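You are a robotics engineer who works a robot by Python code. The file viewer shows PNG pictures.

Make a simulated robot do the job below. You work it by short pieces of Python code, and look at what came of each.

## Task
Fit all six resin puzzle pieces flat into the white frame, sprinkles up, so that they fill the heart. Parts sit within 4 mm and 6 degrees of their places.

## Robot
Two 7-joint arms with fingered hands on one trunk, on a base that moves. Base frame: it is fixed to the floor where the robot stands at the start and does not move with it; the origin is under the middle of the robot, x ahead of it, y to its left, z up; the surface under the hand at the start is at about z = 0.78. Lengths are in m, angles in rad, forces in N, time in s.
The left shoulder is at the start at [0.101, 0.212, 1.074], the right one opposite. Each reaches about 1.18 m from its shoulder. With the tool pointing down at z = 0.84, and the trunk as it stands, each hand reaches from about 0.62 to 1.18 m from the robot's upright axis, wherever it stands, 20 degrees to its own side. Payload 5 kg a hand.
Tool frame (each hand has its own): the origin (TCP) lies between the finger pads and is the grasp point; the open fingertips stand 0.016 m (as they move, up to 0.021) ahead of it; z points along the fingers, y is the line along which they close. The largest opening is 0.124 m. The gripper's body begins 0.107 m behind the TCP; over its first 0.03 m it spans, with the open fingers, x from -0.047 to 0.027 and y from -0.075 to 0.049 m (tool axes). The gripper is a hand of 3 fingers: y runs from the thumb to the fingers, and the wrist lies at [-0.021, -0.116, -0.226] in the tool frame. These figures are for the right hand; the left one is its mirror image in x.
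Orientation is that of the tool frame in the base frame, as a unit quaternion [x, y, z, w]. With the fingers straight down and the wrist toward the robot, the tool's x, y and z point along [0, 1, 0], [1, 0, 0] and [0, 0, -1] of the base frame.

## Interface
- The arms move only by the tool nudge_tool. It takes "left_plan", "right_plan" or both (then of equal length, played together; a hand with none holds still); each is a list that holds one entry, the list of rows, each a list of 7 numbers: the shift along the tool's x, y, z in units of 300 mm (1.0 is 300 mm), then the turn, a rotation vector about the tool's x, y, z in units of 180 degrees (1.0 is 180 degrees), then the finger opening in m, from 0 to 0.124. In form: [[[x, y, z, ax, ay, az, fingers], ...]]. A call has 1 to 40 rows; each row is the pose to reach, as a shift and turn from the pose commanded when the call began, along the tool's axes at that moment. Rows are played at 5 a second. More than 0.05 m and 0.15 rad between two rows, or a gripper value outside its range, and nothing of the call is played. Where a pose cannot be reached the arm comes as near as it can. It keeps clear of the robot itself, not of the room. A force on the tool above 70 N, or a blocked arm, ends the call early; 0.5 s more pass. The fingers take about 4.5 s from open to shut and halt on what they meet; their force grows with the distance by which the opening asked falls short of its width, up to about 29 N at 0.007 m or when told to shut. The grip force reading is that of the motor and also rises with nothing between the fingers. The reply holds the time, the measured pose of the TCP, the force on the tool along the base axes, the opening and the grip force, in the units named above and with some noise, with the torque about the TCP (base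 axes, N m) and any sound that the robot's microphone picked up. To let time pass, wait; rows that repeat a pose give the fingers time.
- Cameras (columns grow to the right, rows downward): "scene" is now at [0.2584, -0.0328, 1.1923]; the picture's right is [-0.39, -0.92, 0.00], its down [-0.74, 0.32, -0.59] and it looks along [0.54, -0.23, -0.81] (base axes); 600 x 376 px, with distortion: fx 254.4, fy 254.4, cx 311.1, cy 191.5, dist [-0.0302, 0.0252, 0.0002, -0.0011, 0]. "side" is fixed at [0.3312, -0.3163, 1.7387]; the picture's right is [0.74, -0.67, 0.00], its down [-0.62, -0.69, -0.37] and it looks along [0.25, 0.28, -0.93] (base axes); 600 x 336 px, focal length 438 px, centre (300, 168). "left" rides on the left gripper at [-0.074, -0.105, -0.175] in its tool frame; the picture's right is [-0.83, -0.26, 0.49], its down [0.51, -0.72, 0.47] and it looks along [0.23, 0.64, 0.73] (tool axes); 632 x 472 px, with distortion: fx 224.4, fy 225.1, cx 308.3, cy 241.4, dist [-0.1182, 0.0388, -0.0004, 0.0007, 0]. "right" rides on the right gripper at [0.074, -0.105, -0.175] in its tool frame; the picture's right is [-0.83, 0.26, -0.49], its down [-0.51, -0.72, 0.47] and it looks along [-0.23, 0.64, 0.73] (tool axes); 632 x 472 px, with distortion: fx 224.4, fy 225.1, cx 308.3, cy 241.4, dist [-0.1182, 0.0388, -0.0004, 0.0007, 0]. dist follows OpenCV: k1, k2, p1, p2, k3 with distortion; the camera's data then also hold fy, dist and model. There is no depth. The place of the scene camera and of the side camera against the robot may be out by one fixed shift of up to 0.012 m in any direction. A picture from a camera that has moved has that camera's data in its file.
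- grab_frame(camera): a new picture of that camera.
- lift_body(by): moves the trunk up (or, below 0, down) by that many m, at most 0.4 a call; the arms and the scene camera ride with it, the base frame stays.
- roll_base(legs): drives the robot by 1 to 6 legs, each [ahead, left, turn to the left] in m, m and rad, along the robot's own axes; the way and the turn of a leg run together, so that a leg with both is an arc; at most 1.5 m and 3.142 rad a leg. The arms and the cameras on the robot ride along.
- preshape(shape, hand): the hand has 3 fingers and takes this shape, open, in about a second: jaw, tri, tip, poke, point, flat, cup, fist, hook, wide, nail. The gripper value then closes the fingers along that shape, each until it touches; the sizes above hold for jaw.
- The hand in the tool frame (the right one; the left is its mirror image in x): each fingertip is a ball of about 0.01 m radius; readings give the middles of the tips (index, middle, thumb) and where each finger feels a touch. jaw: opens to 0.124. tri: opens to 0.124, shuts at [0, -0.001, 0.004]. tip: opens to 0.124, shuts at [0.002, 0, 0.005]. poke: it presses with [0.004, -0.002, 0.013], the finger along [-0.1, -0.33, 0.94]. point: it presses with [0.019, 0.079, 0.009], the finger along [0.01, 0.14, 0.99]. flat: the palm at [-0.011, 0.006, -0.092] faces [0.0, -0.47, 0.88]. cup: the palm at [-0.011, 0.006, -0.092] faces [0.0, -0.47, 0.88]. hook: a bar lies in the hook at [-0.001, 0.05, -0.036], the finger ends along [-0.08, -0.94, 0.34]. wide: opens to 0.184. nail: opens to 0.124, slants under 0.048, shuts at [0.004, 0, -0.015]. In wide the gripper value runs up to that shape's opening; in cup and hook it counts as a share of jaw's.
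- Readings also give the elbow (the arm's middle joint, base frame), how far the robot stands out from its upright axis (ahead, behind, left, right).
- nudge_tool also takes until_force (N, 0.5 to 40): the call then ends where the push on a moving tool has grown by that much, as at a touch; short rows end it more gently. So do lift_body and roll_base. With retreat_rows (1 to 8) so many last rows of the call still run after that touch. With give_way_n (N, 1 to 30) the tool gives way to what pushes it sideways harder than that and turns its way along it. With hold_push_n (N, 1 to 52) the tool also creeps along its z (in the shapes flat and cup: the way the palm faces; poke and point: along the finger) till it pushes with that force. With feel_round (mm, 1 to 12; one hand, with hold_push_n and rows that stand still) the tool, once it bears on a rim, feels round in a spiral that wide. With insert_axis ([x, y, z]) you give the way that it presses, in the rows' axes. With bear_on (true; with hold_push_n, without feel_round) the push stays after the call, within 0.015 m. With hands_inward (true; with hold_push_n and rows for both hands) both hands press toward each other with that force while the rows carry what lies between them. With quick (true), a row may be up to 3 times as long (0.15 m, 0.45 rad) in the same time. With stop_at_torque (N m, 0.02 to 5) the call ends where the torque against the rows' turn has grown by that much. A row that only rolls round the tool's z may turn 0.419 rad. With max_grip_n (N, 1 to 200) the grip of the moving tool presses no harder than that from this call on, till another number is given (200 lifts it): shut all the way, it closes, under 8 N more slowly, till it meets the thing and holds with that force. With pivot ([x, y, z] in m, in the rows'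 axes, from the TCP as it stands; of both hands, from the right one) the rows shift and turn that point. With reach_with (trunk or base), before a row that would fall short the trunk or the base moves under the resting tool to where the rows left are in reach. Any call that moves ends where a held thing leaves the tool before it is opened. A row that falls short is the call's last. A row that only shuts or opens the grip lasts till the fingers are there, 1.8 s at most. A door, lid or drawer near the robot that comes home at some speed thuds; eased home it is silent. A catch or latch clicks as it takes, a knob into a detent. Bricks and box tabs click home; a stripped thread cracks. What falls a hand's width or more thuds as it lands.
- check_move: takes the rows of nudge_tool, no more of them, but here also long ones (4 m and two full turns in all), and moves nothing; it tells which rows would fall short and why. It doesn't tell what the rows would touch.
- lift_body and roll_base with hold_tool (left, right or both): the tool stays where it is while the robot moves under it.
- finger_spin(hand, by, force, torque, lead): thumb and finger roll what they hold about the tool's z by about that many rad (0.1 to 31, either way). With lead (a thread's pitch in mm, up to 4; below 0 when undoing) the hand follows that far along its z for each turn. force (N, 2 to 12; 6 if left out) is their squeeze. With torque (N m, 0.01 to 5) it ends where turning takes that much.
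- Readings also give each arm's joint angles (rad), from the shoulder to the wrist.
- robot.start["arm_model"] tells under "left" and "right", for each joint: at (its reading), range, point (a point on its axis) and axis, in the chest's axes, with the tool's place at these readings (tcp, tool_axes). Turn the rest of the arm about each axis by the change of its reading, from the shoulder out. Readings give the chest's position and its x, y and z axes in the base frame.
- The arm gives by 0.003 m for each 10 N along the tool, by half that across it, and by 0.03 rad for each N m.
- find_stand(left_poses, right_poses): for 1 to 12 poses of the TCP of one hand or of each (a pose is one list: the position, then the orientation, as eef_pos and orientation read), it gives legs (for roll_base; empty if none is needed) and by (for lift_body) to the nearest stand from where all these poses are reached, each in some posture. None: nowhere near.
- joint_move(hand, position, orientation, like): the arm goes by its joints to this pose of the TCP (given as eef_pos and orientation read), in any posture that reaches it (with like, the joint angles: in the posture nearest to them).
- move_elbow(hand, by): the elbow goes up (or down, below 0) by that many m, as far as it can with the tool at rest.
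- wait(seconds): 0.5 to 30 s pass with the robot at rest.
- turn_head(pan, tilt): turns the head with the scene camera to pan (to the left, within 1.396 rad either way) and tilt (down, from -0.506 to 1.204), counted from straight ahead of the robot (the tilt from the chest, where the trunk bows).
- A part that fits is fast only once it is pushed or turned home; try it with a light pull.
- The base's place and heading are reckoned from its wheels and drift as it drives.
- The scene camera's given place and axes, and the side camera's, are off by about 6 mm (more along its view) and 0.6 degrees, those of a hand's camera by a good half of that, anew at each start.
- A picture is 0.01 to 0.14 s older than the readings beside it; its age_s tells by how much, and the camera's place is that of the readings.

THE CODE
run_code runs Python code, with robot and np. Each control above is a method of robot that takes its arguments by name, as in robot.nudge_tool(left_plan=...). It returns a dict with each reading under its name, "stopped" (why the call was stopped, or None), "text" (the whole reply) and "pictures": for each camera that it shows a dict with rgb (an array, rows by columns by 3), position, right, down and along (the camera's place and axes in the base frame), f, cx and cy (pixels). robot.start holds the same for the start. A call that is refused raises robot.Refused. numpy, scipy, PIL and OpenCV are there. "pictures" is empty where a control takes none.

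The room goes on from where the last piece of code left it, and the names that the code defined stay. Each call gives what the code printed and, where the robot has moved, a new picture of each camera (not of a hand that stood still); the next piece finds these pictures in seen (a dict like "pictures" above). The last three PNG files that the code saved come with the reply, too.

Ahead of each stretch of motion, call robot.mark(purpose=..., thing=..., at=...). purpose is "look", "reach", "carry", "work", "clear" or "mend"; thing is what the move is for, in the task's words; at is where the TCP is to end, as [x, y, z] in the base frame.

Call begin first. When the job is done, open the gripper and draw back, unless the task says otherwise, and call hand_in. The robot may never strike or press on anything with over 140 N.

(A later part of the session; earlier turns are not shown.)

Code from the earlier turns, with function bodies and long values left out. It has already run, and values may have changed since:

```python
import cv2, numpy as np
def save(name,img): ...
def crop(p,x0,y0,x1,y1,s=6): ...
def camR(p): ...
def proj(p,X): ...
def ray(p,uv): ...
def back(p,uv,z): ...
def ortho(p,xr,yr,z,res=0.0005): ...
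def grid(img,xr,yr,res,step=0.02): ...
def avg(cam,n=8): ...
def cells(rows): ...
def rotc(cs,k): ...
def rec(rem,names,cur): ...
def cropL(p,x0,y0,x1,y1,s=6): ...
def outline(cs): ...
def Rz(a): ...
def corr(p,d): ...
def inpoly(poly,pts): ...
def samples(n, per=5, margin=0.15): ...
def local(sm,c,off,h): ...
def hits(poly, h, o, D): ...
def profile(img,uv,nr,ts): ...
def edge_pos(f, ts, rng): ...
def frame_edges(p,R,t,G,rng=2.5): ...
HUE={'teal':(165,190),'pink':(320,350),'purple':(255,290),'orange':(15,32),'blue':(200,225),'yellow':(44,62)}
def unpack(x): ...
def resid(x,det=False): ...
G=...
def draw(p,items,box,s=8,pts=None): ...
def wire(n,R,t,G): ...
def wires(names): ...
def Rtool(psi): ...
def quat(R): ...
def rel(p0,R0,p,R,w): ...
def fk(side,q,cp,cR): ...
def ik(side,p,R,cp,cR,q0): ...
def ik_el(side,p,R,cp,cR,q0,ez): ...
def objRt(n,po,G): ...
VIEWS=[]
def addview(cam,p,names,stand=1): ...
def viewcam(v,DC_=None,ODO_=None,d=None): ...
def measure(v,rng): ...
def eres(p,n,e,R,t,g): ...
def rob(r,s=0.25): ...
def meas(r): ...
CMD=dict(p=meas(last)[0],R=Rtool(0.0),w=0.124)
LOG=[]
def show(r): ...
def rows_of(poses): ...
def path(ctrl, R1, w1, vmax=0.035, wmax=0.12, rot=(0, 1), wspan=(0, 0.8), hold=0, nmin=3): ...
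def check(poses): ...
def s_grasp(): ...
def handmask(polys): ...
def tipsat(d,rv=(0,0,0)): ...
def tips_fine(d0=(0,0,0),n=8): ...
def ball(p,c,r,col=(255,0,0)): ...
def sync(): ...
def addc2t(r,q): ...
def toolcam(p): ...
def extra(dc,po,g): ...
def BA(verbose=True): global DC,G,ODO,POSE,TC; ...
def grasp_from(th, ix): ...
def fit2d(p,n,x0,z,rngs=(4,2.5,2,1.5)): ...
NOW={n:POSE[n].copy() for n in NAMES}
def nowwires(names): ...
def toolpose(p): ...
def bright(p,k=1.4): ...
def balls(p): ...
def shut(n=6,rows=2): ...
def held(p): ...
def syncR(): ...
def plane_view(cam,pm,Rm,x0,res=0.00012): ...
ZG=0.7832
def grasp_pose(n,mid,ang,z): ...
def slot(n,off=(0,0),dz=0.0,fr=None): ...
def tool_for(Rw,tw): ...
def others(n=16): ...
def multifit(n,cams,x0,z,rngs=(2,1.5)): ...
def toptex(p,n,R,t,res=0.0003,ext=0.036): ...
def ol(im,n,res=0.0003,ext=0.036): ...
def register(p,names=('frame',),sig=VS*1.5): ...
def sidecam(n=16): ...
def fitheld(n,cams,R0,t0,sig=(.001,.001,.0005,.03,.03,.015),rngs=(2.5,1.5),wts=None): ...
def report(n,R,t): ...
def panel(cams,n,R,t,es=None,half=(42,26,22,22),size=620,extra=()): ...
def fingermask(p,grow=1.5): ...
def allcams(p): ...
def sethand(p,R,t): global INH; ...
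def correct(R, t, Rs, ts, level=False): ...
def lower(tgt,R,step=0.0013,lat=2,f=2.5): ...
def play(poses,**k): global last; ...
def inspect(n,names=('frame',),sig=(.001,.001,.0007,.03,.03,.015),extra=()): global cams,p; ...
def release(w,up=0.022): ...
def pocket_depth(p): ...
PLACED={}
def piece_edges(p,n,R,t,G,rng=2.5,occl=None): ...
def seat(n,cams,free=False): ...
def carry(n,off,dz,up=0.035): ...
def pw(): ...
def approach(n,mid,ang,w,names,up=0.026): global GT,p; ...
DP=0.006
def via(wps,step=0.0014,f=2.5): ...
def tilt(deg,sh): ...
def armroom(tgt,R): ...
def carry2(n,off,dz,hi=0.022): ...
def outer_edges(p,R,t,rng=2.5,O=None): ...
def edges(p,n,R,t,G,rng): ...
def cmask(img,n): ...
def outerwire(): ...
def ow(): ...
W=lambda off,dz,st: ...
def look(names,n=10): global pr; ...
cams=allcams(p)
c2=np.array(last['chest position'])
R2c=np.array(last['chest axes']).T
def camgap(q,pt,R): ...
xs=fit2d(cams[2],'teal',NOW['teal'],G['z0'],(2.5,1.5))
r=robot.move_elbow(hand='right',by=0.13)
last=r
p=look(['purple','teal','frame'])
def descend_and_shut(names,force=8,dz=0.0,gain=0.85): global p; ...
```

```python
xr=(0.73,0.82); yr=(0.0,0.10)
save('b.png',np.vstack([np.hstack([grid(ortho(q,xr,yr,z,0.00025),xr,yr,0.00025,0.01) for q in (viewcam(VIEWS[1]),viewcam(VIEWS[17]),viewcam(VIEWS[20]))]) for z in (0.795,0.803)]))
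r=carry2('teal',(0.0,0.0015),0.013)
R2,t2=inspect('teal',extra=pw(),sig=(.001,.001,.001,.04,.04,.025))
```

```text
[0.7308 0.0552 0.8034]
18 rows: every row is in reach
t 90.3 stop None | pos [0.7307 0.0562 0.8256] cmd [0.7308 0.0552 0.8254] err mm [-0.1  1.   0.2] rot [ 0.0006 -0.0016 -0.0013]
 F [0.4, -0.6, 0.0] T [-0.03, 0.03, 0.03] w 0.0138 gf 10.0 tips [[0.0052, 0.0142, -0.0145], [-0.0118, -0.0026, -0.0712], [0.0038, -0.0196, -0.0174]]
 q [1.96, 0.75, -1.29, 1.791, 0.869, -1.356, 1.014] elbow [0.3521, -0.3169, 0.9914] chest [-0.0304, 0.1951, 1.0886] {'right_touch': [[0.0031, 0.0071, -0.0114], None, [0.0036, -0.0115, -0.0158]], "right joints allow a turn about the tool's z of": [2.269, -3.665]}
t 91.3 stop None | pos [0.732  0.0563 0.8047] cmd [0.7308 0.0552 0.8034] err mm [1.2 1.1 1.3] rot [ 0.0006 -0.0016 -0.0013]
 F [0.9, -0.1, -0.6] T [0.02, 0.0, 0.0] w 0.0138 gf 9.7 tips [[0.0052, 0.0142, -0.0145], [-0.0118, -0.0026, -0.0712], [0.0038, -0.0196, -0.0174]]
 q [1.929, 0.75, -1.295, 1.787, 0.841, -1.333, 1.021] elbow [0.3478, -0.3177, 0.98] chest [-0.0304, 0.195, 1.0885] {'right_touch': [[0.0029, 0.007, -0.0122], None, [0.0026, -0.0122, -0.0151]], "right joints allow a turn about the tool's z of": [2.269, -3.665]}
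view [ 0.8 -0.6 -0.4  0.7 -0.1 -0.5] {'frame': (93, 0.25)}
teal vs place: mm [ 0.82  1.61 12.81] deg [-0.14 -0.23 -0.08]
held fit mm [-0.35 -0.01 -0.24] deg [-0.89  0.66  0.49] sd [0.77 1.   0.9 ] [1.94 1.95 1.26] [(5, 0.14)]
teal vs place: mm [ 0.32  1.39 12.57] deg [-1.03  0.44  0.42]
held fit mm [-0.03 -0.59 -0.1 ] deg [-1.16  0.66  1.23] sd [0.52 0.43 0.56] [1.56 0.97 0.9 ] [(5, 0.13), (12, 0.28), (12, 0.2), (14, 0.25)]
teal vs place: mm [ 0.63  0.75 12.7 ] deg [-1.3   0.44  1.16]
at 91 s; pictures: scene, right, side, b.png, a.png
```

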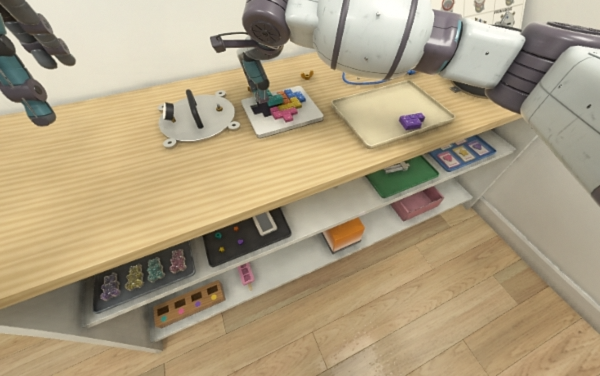

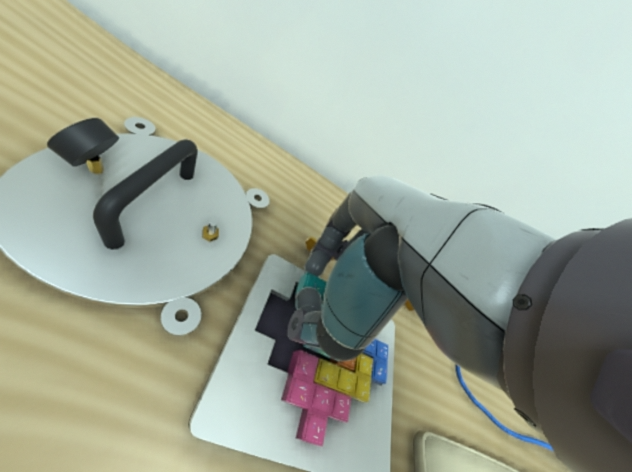

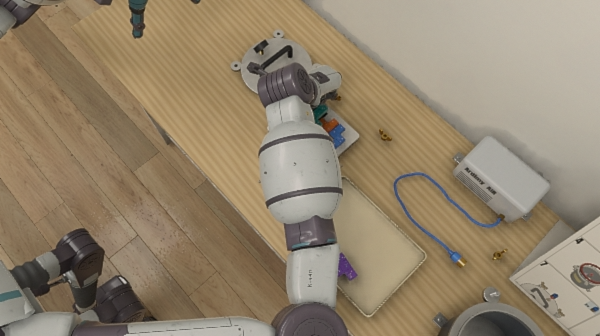

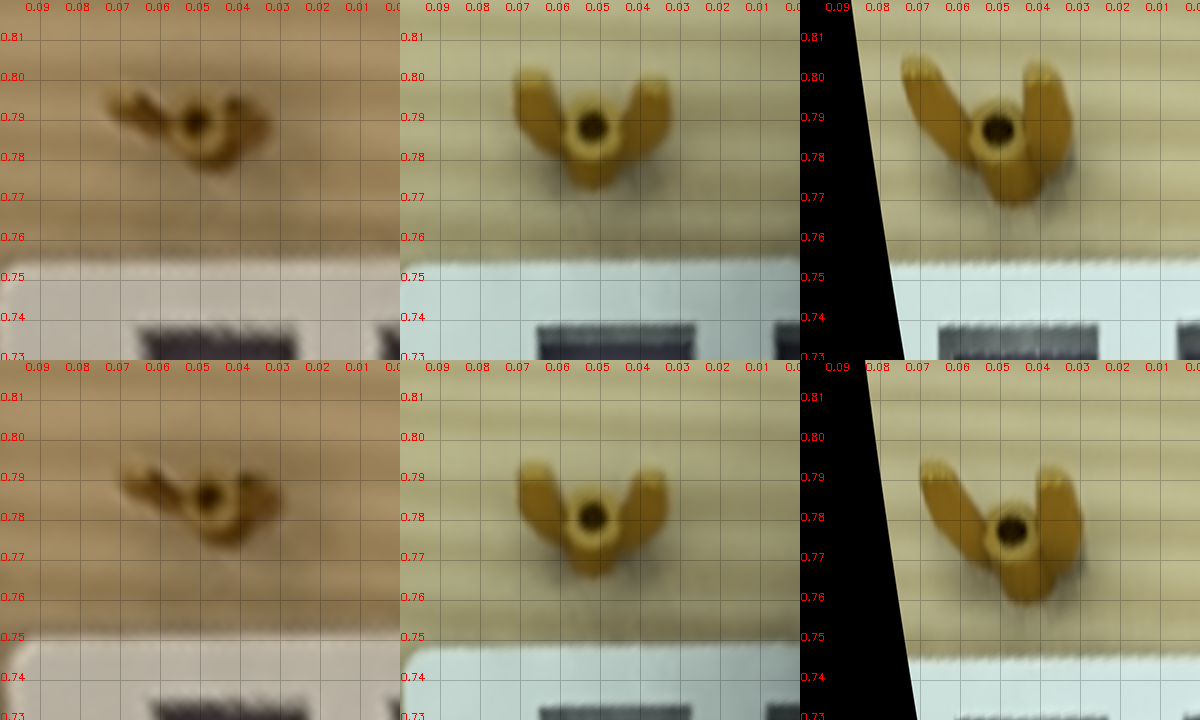

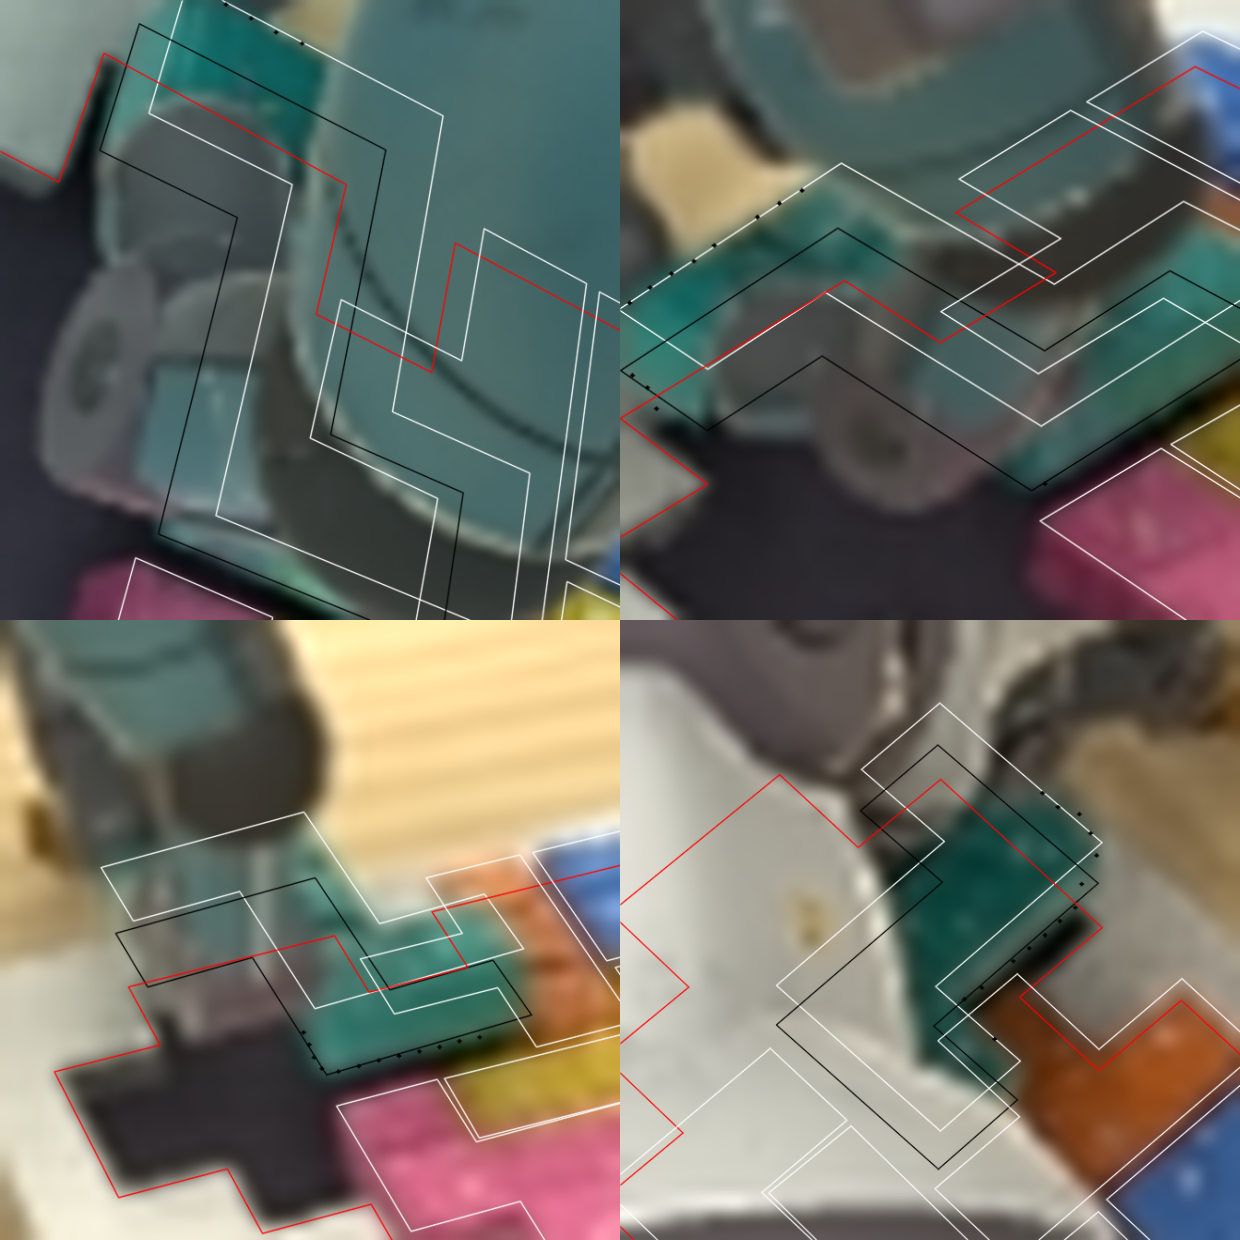

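```python
SMIN={'orange':0.55,'yellow':0.58,'pink':0.25,'purple':0.33,'teal':0.2,'blue':0.36}
def cmask(img,n):
    hsv=cv2.cvtColor(np.clip(img,0,255).astype(np.float32)/255,cv2.COLOR_RGB2HSV)
    return (hsv[...,0]>HUE[n][0])&(hsv[...,0]<HUE[n][1])&(hsv[...,1]>SMIN[n])&(hsv[...,2]>0.15)
HUE['teal']=(135,195)
cams[0]['mask']=handmask([[(345,235),(326,272),(321,297),(316,290),(304,287),(296,296),(296,308),(288,322),(288,336),(303,342),(316,344),(335,357),(352,360),(406,303),(632,472),(632,150),(350,185)]])
Rw,tw=held(p); sig=(.001,.001,.001,.04,.04,.025)
R1,t1,es=fitheld('teal',cams[:1],Rw,tw,sig); report('teal',R1,t1)
R2,t2,es=fitheld('teal',cams,Rw,tw,sig); report('teal',R2,t2)
save('a.png',panel(cams,'teal',R2,t2,es,half=(52,36,22,22),size=700))
```

```text
held fit mm [-0.13 -0.01 -0.3 ] deg [-0.75  1.08  0.27] sd [0.28 1.   0.88] [2.01 1.53 0.9 ] [(8, 0.19)]
teal vs place: mm [ 0.44  1.43 12.51] deg [-0.88  0.86  0.2 ]
held fit mm [-0.16 -0.83 -0.07] deg [0.12 0.96 0.99] sd [0.21 0.39 0.38] [1.36 0.87 0.69] [(7, 0.19), (15, 0.17), (24, 0.42), (18, 0.3)]
teal vs place: mm [ 0.43  0.81 12.74] deg [-0.01  0.73  0.92]
at 91 s; pictures: a.png
```

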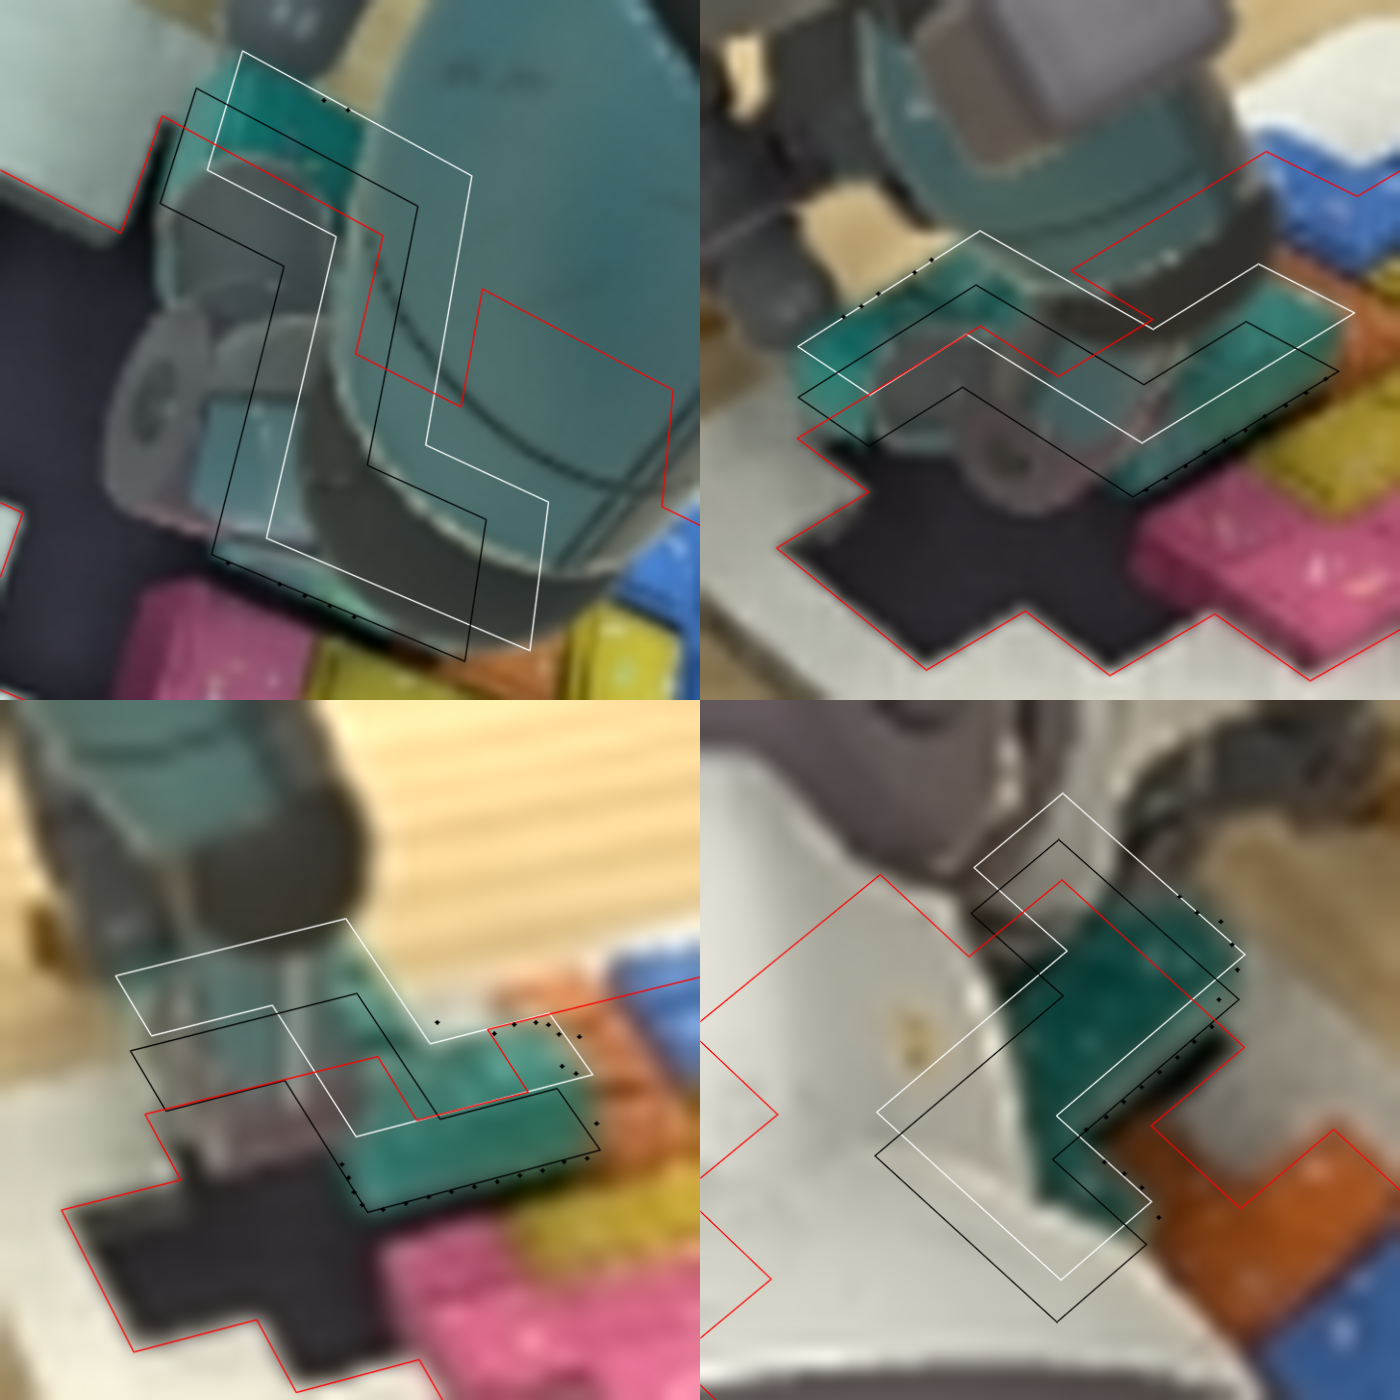

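```python
R2=Rz(np.radians(-0.3))@R2; t2=t2+[0,0.00025,0]; sethand(p,R2,t2)
W=lambda off,dz,st:(*correct(R2,t2,*slot('teal',off,dz)),st)
r=via([W((0.0001,0.0015),0.0095,0.0017),W((0.0001,0.0015),0.0045,0.0014),W((-0.0002,0.0001),0.0018,0.0016)])
R2,t2=inspect('teal',sig=(.0006,.0006,.0007,.03,.03,.012))
save('a.png',panel(cams,'teal',R2,t2,None,half=(52,36,22,22),size=700))
```

```text
t 93.3 stop None | pos [0.7308 0.053  0.7935] cmd [0.7303 0.054  0.7925] err mm [ 0.5 -1.   1. ] rot [-0.0022 -0.0044  0.0009]
 F [-0.7, 0.0, 0.2] T [0.01, -0.03, 0.0] w 0.0138 gf 10.6 tips [[0.0052, 0.0142, -0.0145], [-0.0118, -0.0026, -0.0712], [0.0038, -0.0196, -0.0174]]
 q [1.929, 0.756, -1.316, 1.789, 0.831, -1.319, 1.04] elbow [0.3439, -0.3194, 0.9792] chest [-0.0304, 0.1955, 1.0871] {'right_touch': [[0.0028, 0.0069, -0.0127], None, [0.0029, -0.0115, -0.0152]], "right joints allow a turn about the tool's z of": [2.269, -3.665]}
view [-0.5 -0.6  0.4  1.7  1.2 -1.5] {'frame': (90, 0.27)}
teal vs place: mm [-0.63 -0.53  2.58] deg [0.02 0.67 0.09]
held fit mm [0. 0. 0.] deg [0. 0. 0.] sd [0.6 0.6 0.7] [1.72 1.72 0.69] [None]
teal vs place: mm [-0.63 -0.53  2.58] deg [0.02 0.67 0.09]
held fit mm [0.11 0.06 0.33] deg [ 0.04 -0.44  0.12] sd [0.46 0.48 0.56] [1.47 1.44 0.64] [None, (6, 0.59), (11, 0.38), (13, 0.81)]
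teal vs place: mm [-0.42 -0.47  2.91] deg [0.06 0.24 0.21]
at 93 s; pictures: scene, right, side, a.png
```

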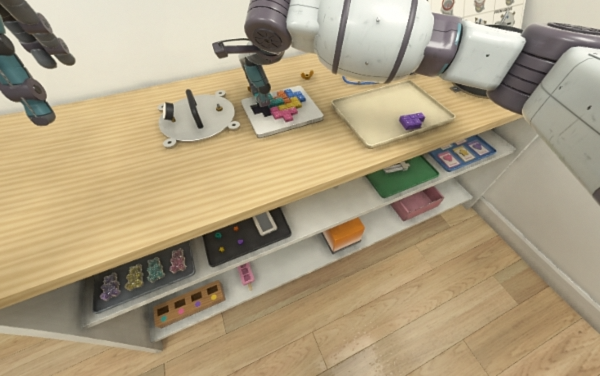

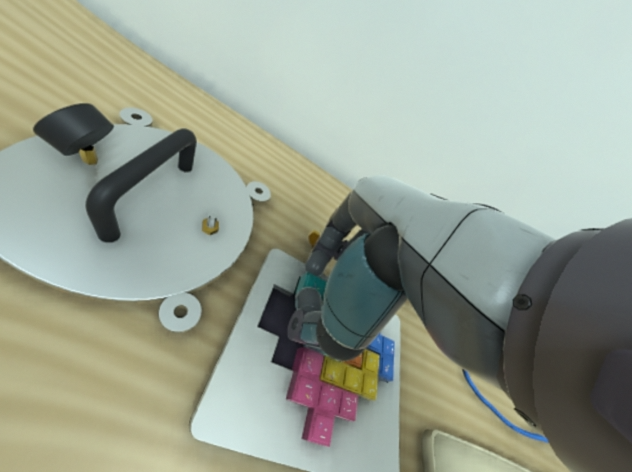

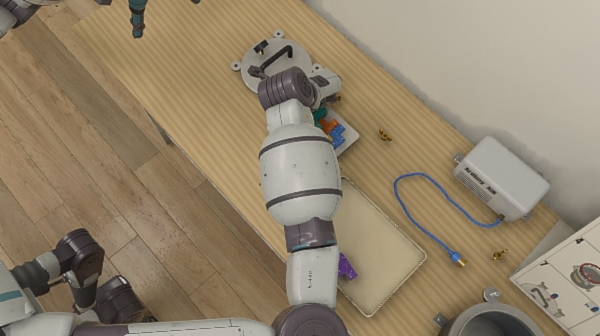

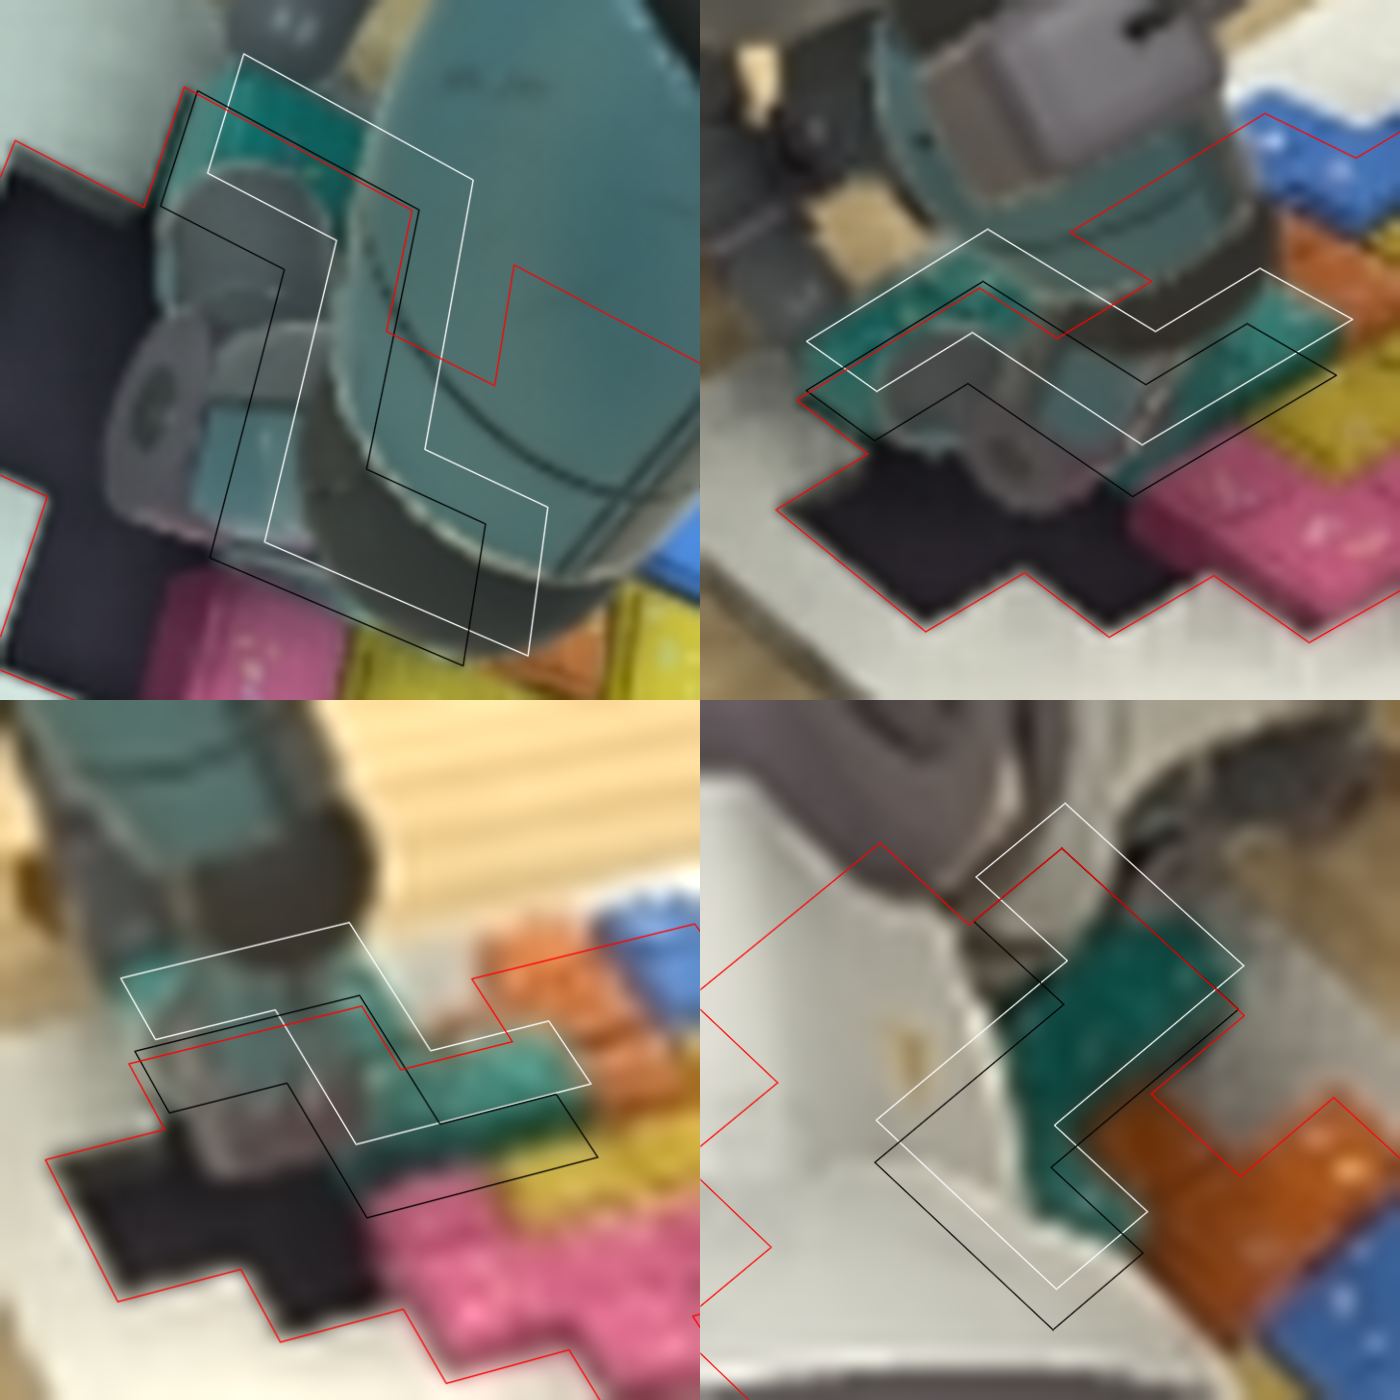

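```python
p0,R0=CMD['p'].copy(),CMD['R']
r=via([(p0+[0.0001,0.0003,-0.0012],R0,0.0014),(p0+[0.0001,0.0003,-0.0072],R0,0.0012)])
R2,t2=inspect('teal',sig=(.0007,.0007,.001,.04,.04,.015))
save('a.png',panel(cams,'teal',R2,t2,None,half=(52,36,22,22),size=700))
```

```text
t 95.6 stop stopped in row 7 (right hand): the force on the tool changed by as much as was asked; the commanded pose now lies on the row's line, as far along as the tool got | pos [0.7318 0.0537 0.7873] cmd [0.7304 0.0543 0.7853] err mm [ 1.4 -0.6  2. ] rot [-0.0022 -0.0044  0.0009]
 F [0.5, 0.4, 1.0] T [0.03, -0.01, -0.03] w 0.0138 gf 9.8 tips [[0.0052, 0.0142, -0.0145], [-0.0118, -0.0026, -0.0712], [0.0038, -0.0196, -0.0174]]
 q [1.92, 0.754, -1.316, 1.785, 0.822, -1.312, 1.042] elbow [0.3438, -0.3184, 0.978] chest [-0.0305, 0.1955, 1.087] {'right_touch': [[0.0042, 0.0075, -0.0106], None, [0.0026, -0.0126, -0.0151]], "right joints allow a turn about the tool's z of": [2.269, -3.665], 'stopped in row 7 (right hand)': "the force on the tool changed by as much as was asked; the commanded pose now lies on the row's line, as far along as the tool got"}
cmd shift mm [ 0.24 -0.5   1.36] spread [0.56 0.29 0.42]
view [ 0.5 -0.5  0.9  0.6  1.2  0.3] {'frame': (88, 0.22)}
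teal vs place: mm [-0.12 -0.43 -3.62] deg [0.05 0.6  0.07]
held fit mm [0. 0. 0.] deg [0. 0. 0.] sd [0.7 0.7 1. ] [2.29 2.29 0.86] [None]
teal vs place: mm [-0.12 -0.43 -3.62] deg [0.05 0.6  0.07]
held fit mm [0.1  0.1  0.21] deg [-0.74  0.94  0.09] sd [0.56 0.61 0.79] [1.95 1.98 0.82] [None, None, (9, 0.21), (10, 0.4)]
teal vs place: mm [-0.24 -0.49 -3.41] deg [-0.68  1.55  0.16]
at 96 s; pictures: scene, right, side, a.png
```

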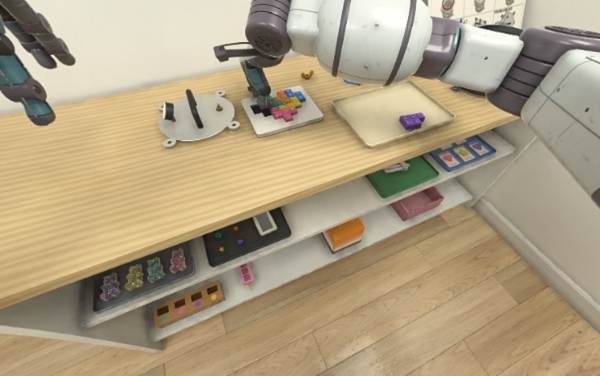

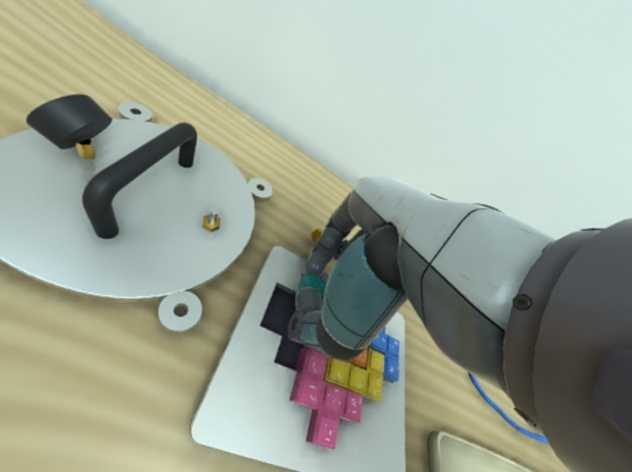

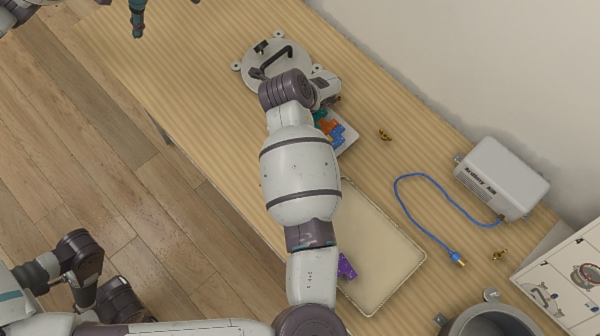

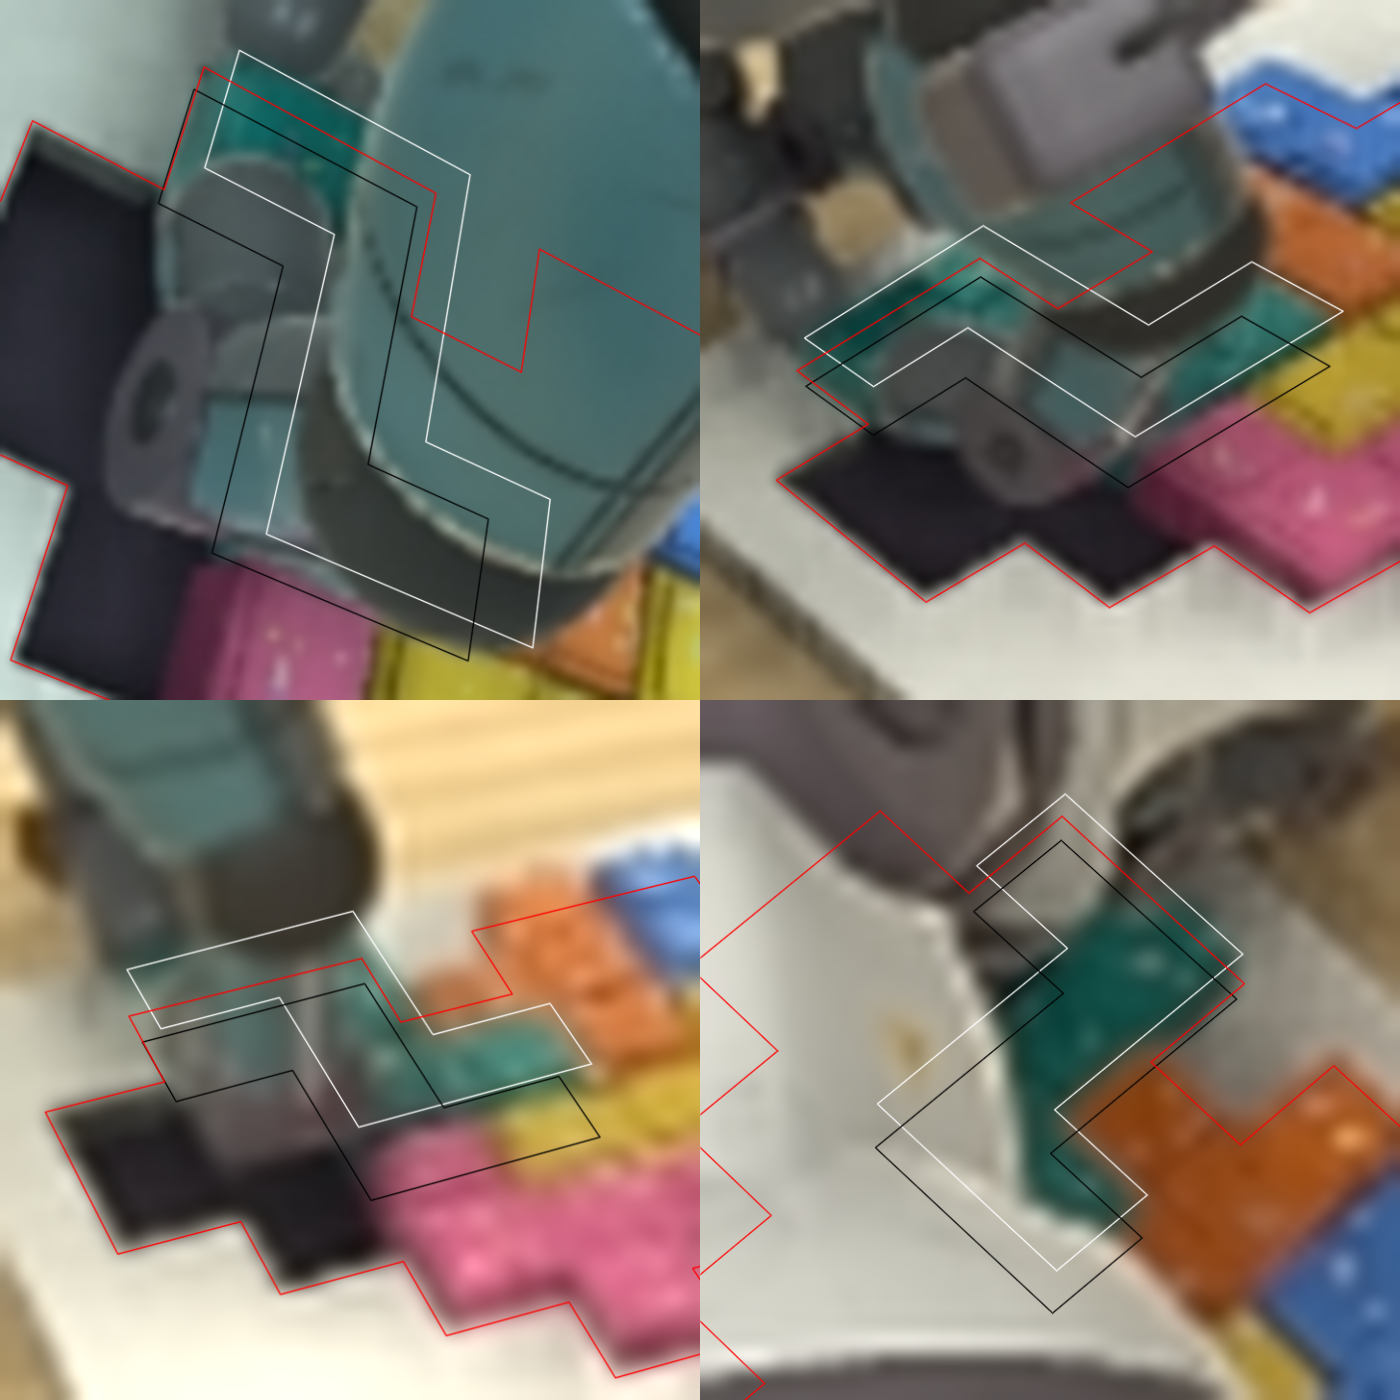

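```python
robot.mark(purpose='clear',thing='teal puzzle piece',at=[float(a) for a in CMD['p']+[0,0,0.022]])
r=release(0.0245)
PLACED['teal']=slot('teal',dz=-DP); SMIN['teal']=0.4
approach('purple',(0.0068,0.0133),0.0,0.0462,['purple','frame'])
cams=allcams(p); cams[3]=register(cams[3])
for n in ('pink','orange','teal'): seat(n,cams,True); R2,t2,es=seat(n,cams)
save('b.png',panel(cams,'teal',*PLACED['teal'],es,extra=pw(),half=(60,56,36,36)))
```

```text
t 97.8 stop None | pos [0.7303 0.0533 0.8088] cmd [0.7307 0.0538 0.8086] err mm [-0.4 -0.5  0.2] rot [-0.0022 -0.0044  0.0009]
 F [-0.2, 0.0, 0.0] T [0.03, -0.01, -0.01] w 0.0258 gf 0.0 tips [[0.0051, 0.0216, -0.015], [-0.0119, -0.0046, -0.0572], [0.0021, -0.0253, -0.0158]]
 q [1.939, 0.754, -1.297, 1.792, 0.846, -1.342, 1.028] elbow [0.3474, -0.3179, 0.9848] chest [-0.0304, 0.1955, 1.0871] {"right joints allow a turn about the tool's z of": [2.269, -3.665]}
[ 0.496  -0.2532  0.7832]
17 rows: every row is in reach
t 101.5 stop None | pos [ 0.4962 -0.2529  0.8081] cmd [ 0.496  -0.2532  0.8092] err mm [ 0.2  0.3 -1.1] rot [-0.      0.     -0.0025]
 F [0.5, 0.4, -0.1] T [-0.01, 0.01, 0.0] w 0.0455 gf 0.0 tips [[0.0033, 0.0335, -0.0141], [-0.0119, -0.0038, -0.0567], [0.0033, -0.0341, -0.0165]]
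 q [1.724, 1.454, -1.126, 1.815, 2.091, -1.248, -1.161] elbow [0.0721, -0.4907, 1.0475] chest [-0.0303, 0.1954, 1.0869] {"right joints allow a turn about the tool's z of": [3.491, -2.269]}
view [ 0.   0.   0.5 -2.7 -0.   3.2] {'purple': (9, 1.33), 'frame': (25, 0.34)}
[ 0.5075 -0.262   1.4044] [ 0.5047 -0.2616  1.4071] 0.3533847046930924 [ 0.4973 -0.2522  0.8092]
held fit mm [ 1.21 -0.14 -0.27] deg [ 1.13  0.35 -0.07] sd [0.37 0.26 0.35] [1.09 1.11 0.62] [None, (31, 0.63), (28, 0.57), (30, 0.38)]
pink vs place: mm [ 0.91 -0.41 -6.27] deg [1.13 0.33 0.23]
held fit mm [ 1.    0.04 -0.  ] deg [ 0.   -0.   -0.18] sd [0.3  0.21 0.01] [0.01 0.01 0.54] [None, (31, 0.65), (28, 0.56), (29, 0.37)]
pink vs place: mm [ 0.79 -0.49 -6.  ] deg [ 0.   -0.    0.13]
held fit mm [ 0.24 -0.66 -0.6 ] deg [0.39 0.58 0.43] sd [0.48 0.37 0.45] [2.18 1.15 0.79] [None, (21, 0.57), (23, 0.57), (24, 0.24)]
orange vs place: mm [ 0.7   0.57 -6.6 ] deg [0.4  0.58 0.51]
held fit mm [-0.18 -0.46 -0.  ] deg [0.   0.   0.76] sd [0.31 0.26 0.01] [0.01 0.01 0.83] [None, (20, 0.63), (24, 0.63), (24, 0.28)]
orange vs place: mm [ 0.42  0.69 -6.  ] deg [0.   0.   0.85]
held fit mm [ 0.52 -0.17 -0.16] deg [-0.82  0.93  0.9 ] sd [0.38 0.3  0.38] [1.38 1.11 0.65] [None, (44, 0.3), (27, 0.41), (29, 0.34)]
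teal vs place: mm [ 0.3  -0.37 -6.16] deg [-0.81  0.94  0.9 ]
held fit mm [ 0.11 -0.28 -0.  ] deg [-0.    0.    1.28] sd [0.22 0.22 0.01] [0.01 0.01 0.55] [None, (41, 0.23), (27, 0.48), (28, 0.31)]
teal vs place: mm [ 0.11 -0.28 -6.  ] deg [-0.    0.    1.28]
at 102 s; pictures: scene, right, side, a.png, b.png
```

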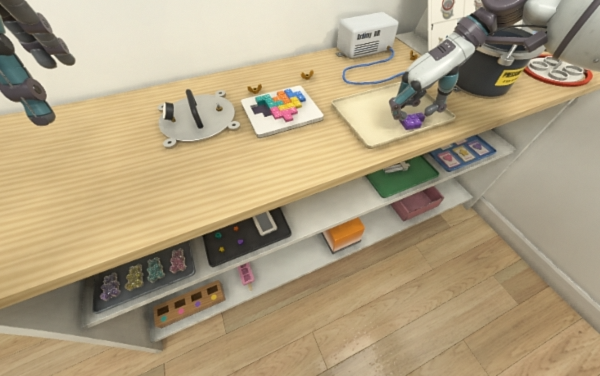

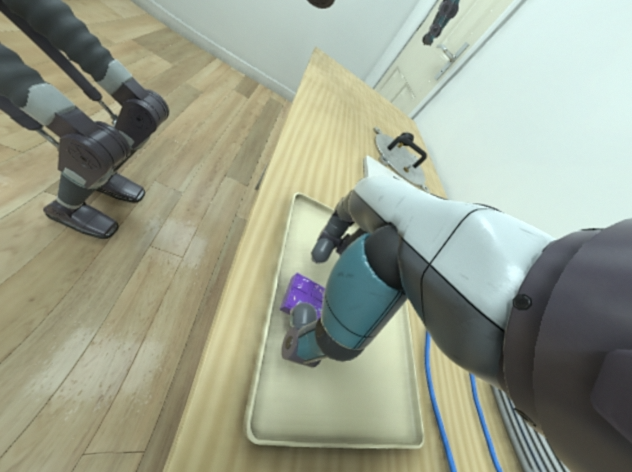

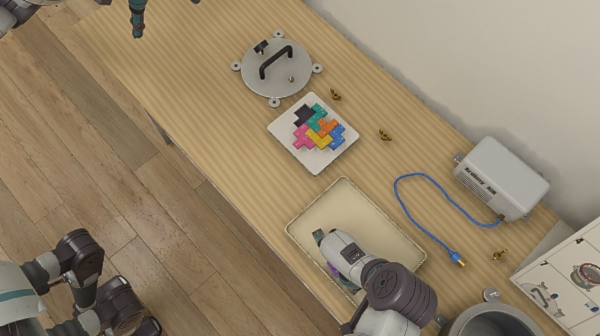

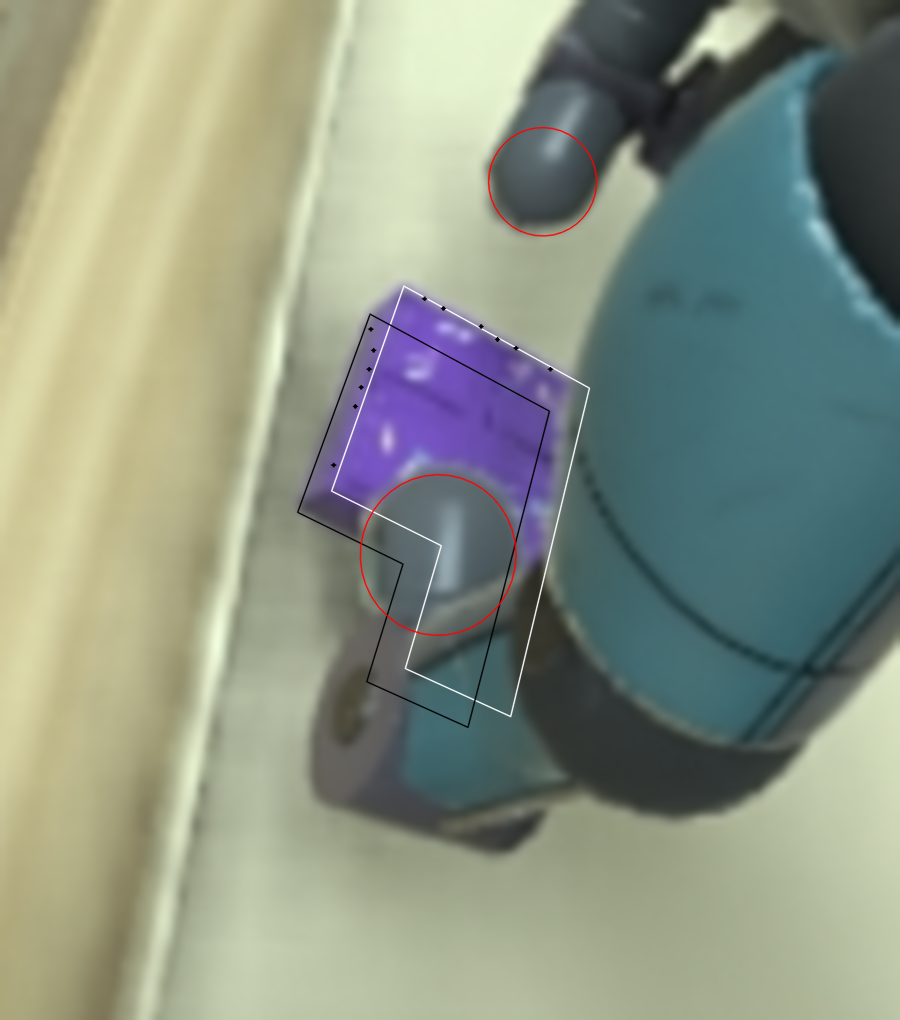

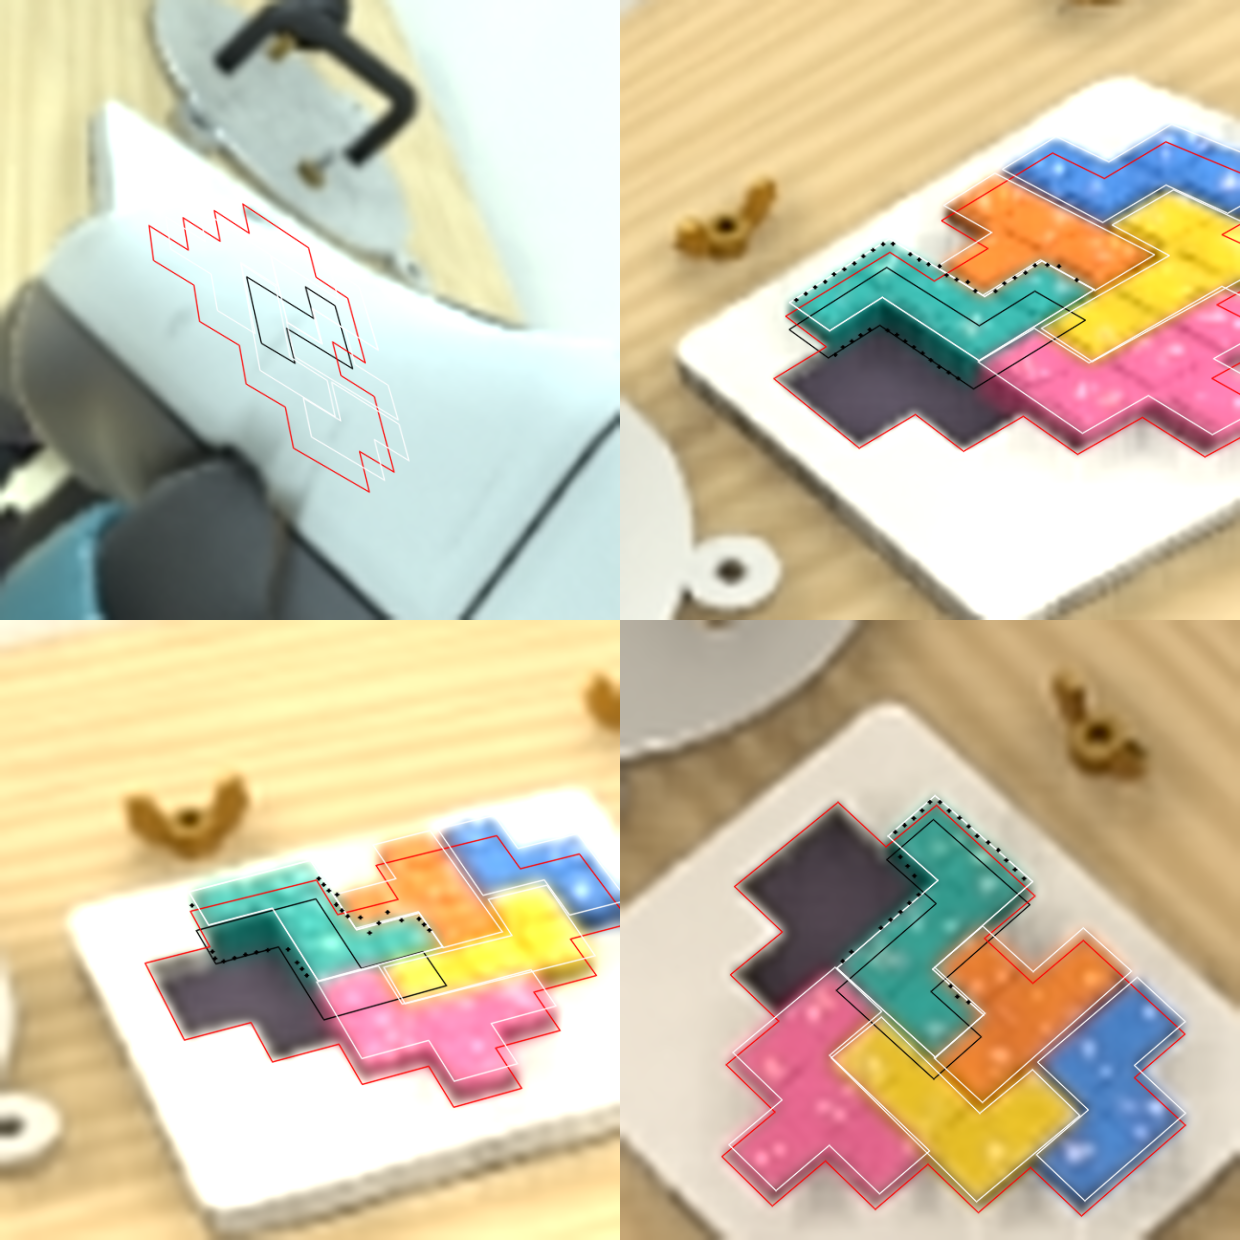

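```python
SMIN['purple']=0.25
descend_and_shut(['purple','frame'],9,gain=0.7)
```

```text
t 103.0 stop None | pos [ 0.4948 -0.2545  0.7833] cmd [ 0.4951 -0.2539  0.7832] err mm [-0.3 -0.6  0.1] rot [-0.0018  0.0022 -0.0025]
 F [0.1, -0.6, -0.5] T [0.01, 0.01, 0.02] w 0.0455 gf 0.0 tips [[0.0033, 0.0335, -0.0141], [-0.0119, -0.0038, -0.0567], [0.0033, -0.0341, -0.0165]]
 q [1.688, 1.452, -1.138, 1.81, 2.082, -1.211, -1.189] elbow [0.0739, -0.4877, 1.045] chest [-0.0303, 0.1954, 1.0869] {"right joints allow a turn about the tool's z of": [3.491, -2.269]}
view [-0.5  0.6  0.2 -4.1  1.4  3.1] {'purple': (11, 2.82), 'frame': (41, 0.23)}
[ 0.4952 -0.2534  0.7836]
there 0.9504132231404959
t 104.5 stop None | pos [ 0.4948 -0.2544  0.7836] cmd [ 0.4951 -0.2539  0.7832] err mm [-0.3 -0.5  0.4] rot [-0.002   0.0002 -0.0025]
 F [0.2, -0.6, 0.4] T [-0.04, 0.0, -0.01] w 0.0337 gf 8.1 tips [[0.0045, 0.0251, -0.0151], [-0.0114, -0.0041, -0.0661], [0.0024, -0.0279, -0.016]]
 q [1.688, 1.452, -1.138, 1.81, 2.082, -1.211, -1.189] elbow [0.0739, -0.4877, 1.045] chest [-0.0304, 0.1955, 1.087] {'left_mean force': [0.21, 0.01, -0.02], 'right_mean force': [0.01, 0.03, 0.09], 'right_touch': [[0.0034, 0.0187, -0.0149], None, [0.0036, -0.0198, -0.0154]], "right joints allow a turn about the tool's z of": [3.491, -2.269]}
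view [ 0.3  1.3  0.3 -3.8  0.7  1.3] {'frame': (43, 0.27)}
[ 0.4961 -0.2537  0.7838]
at 105 s; pictures: scene, right, side, a.png
```

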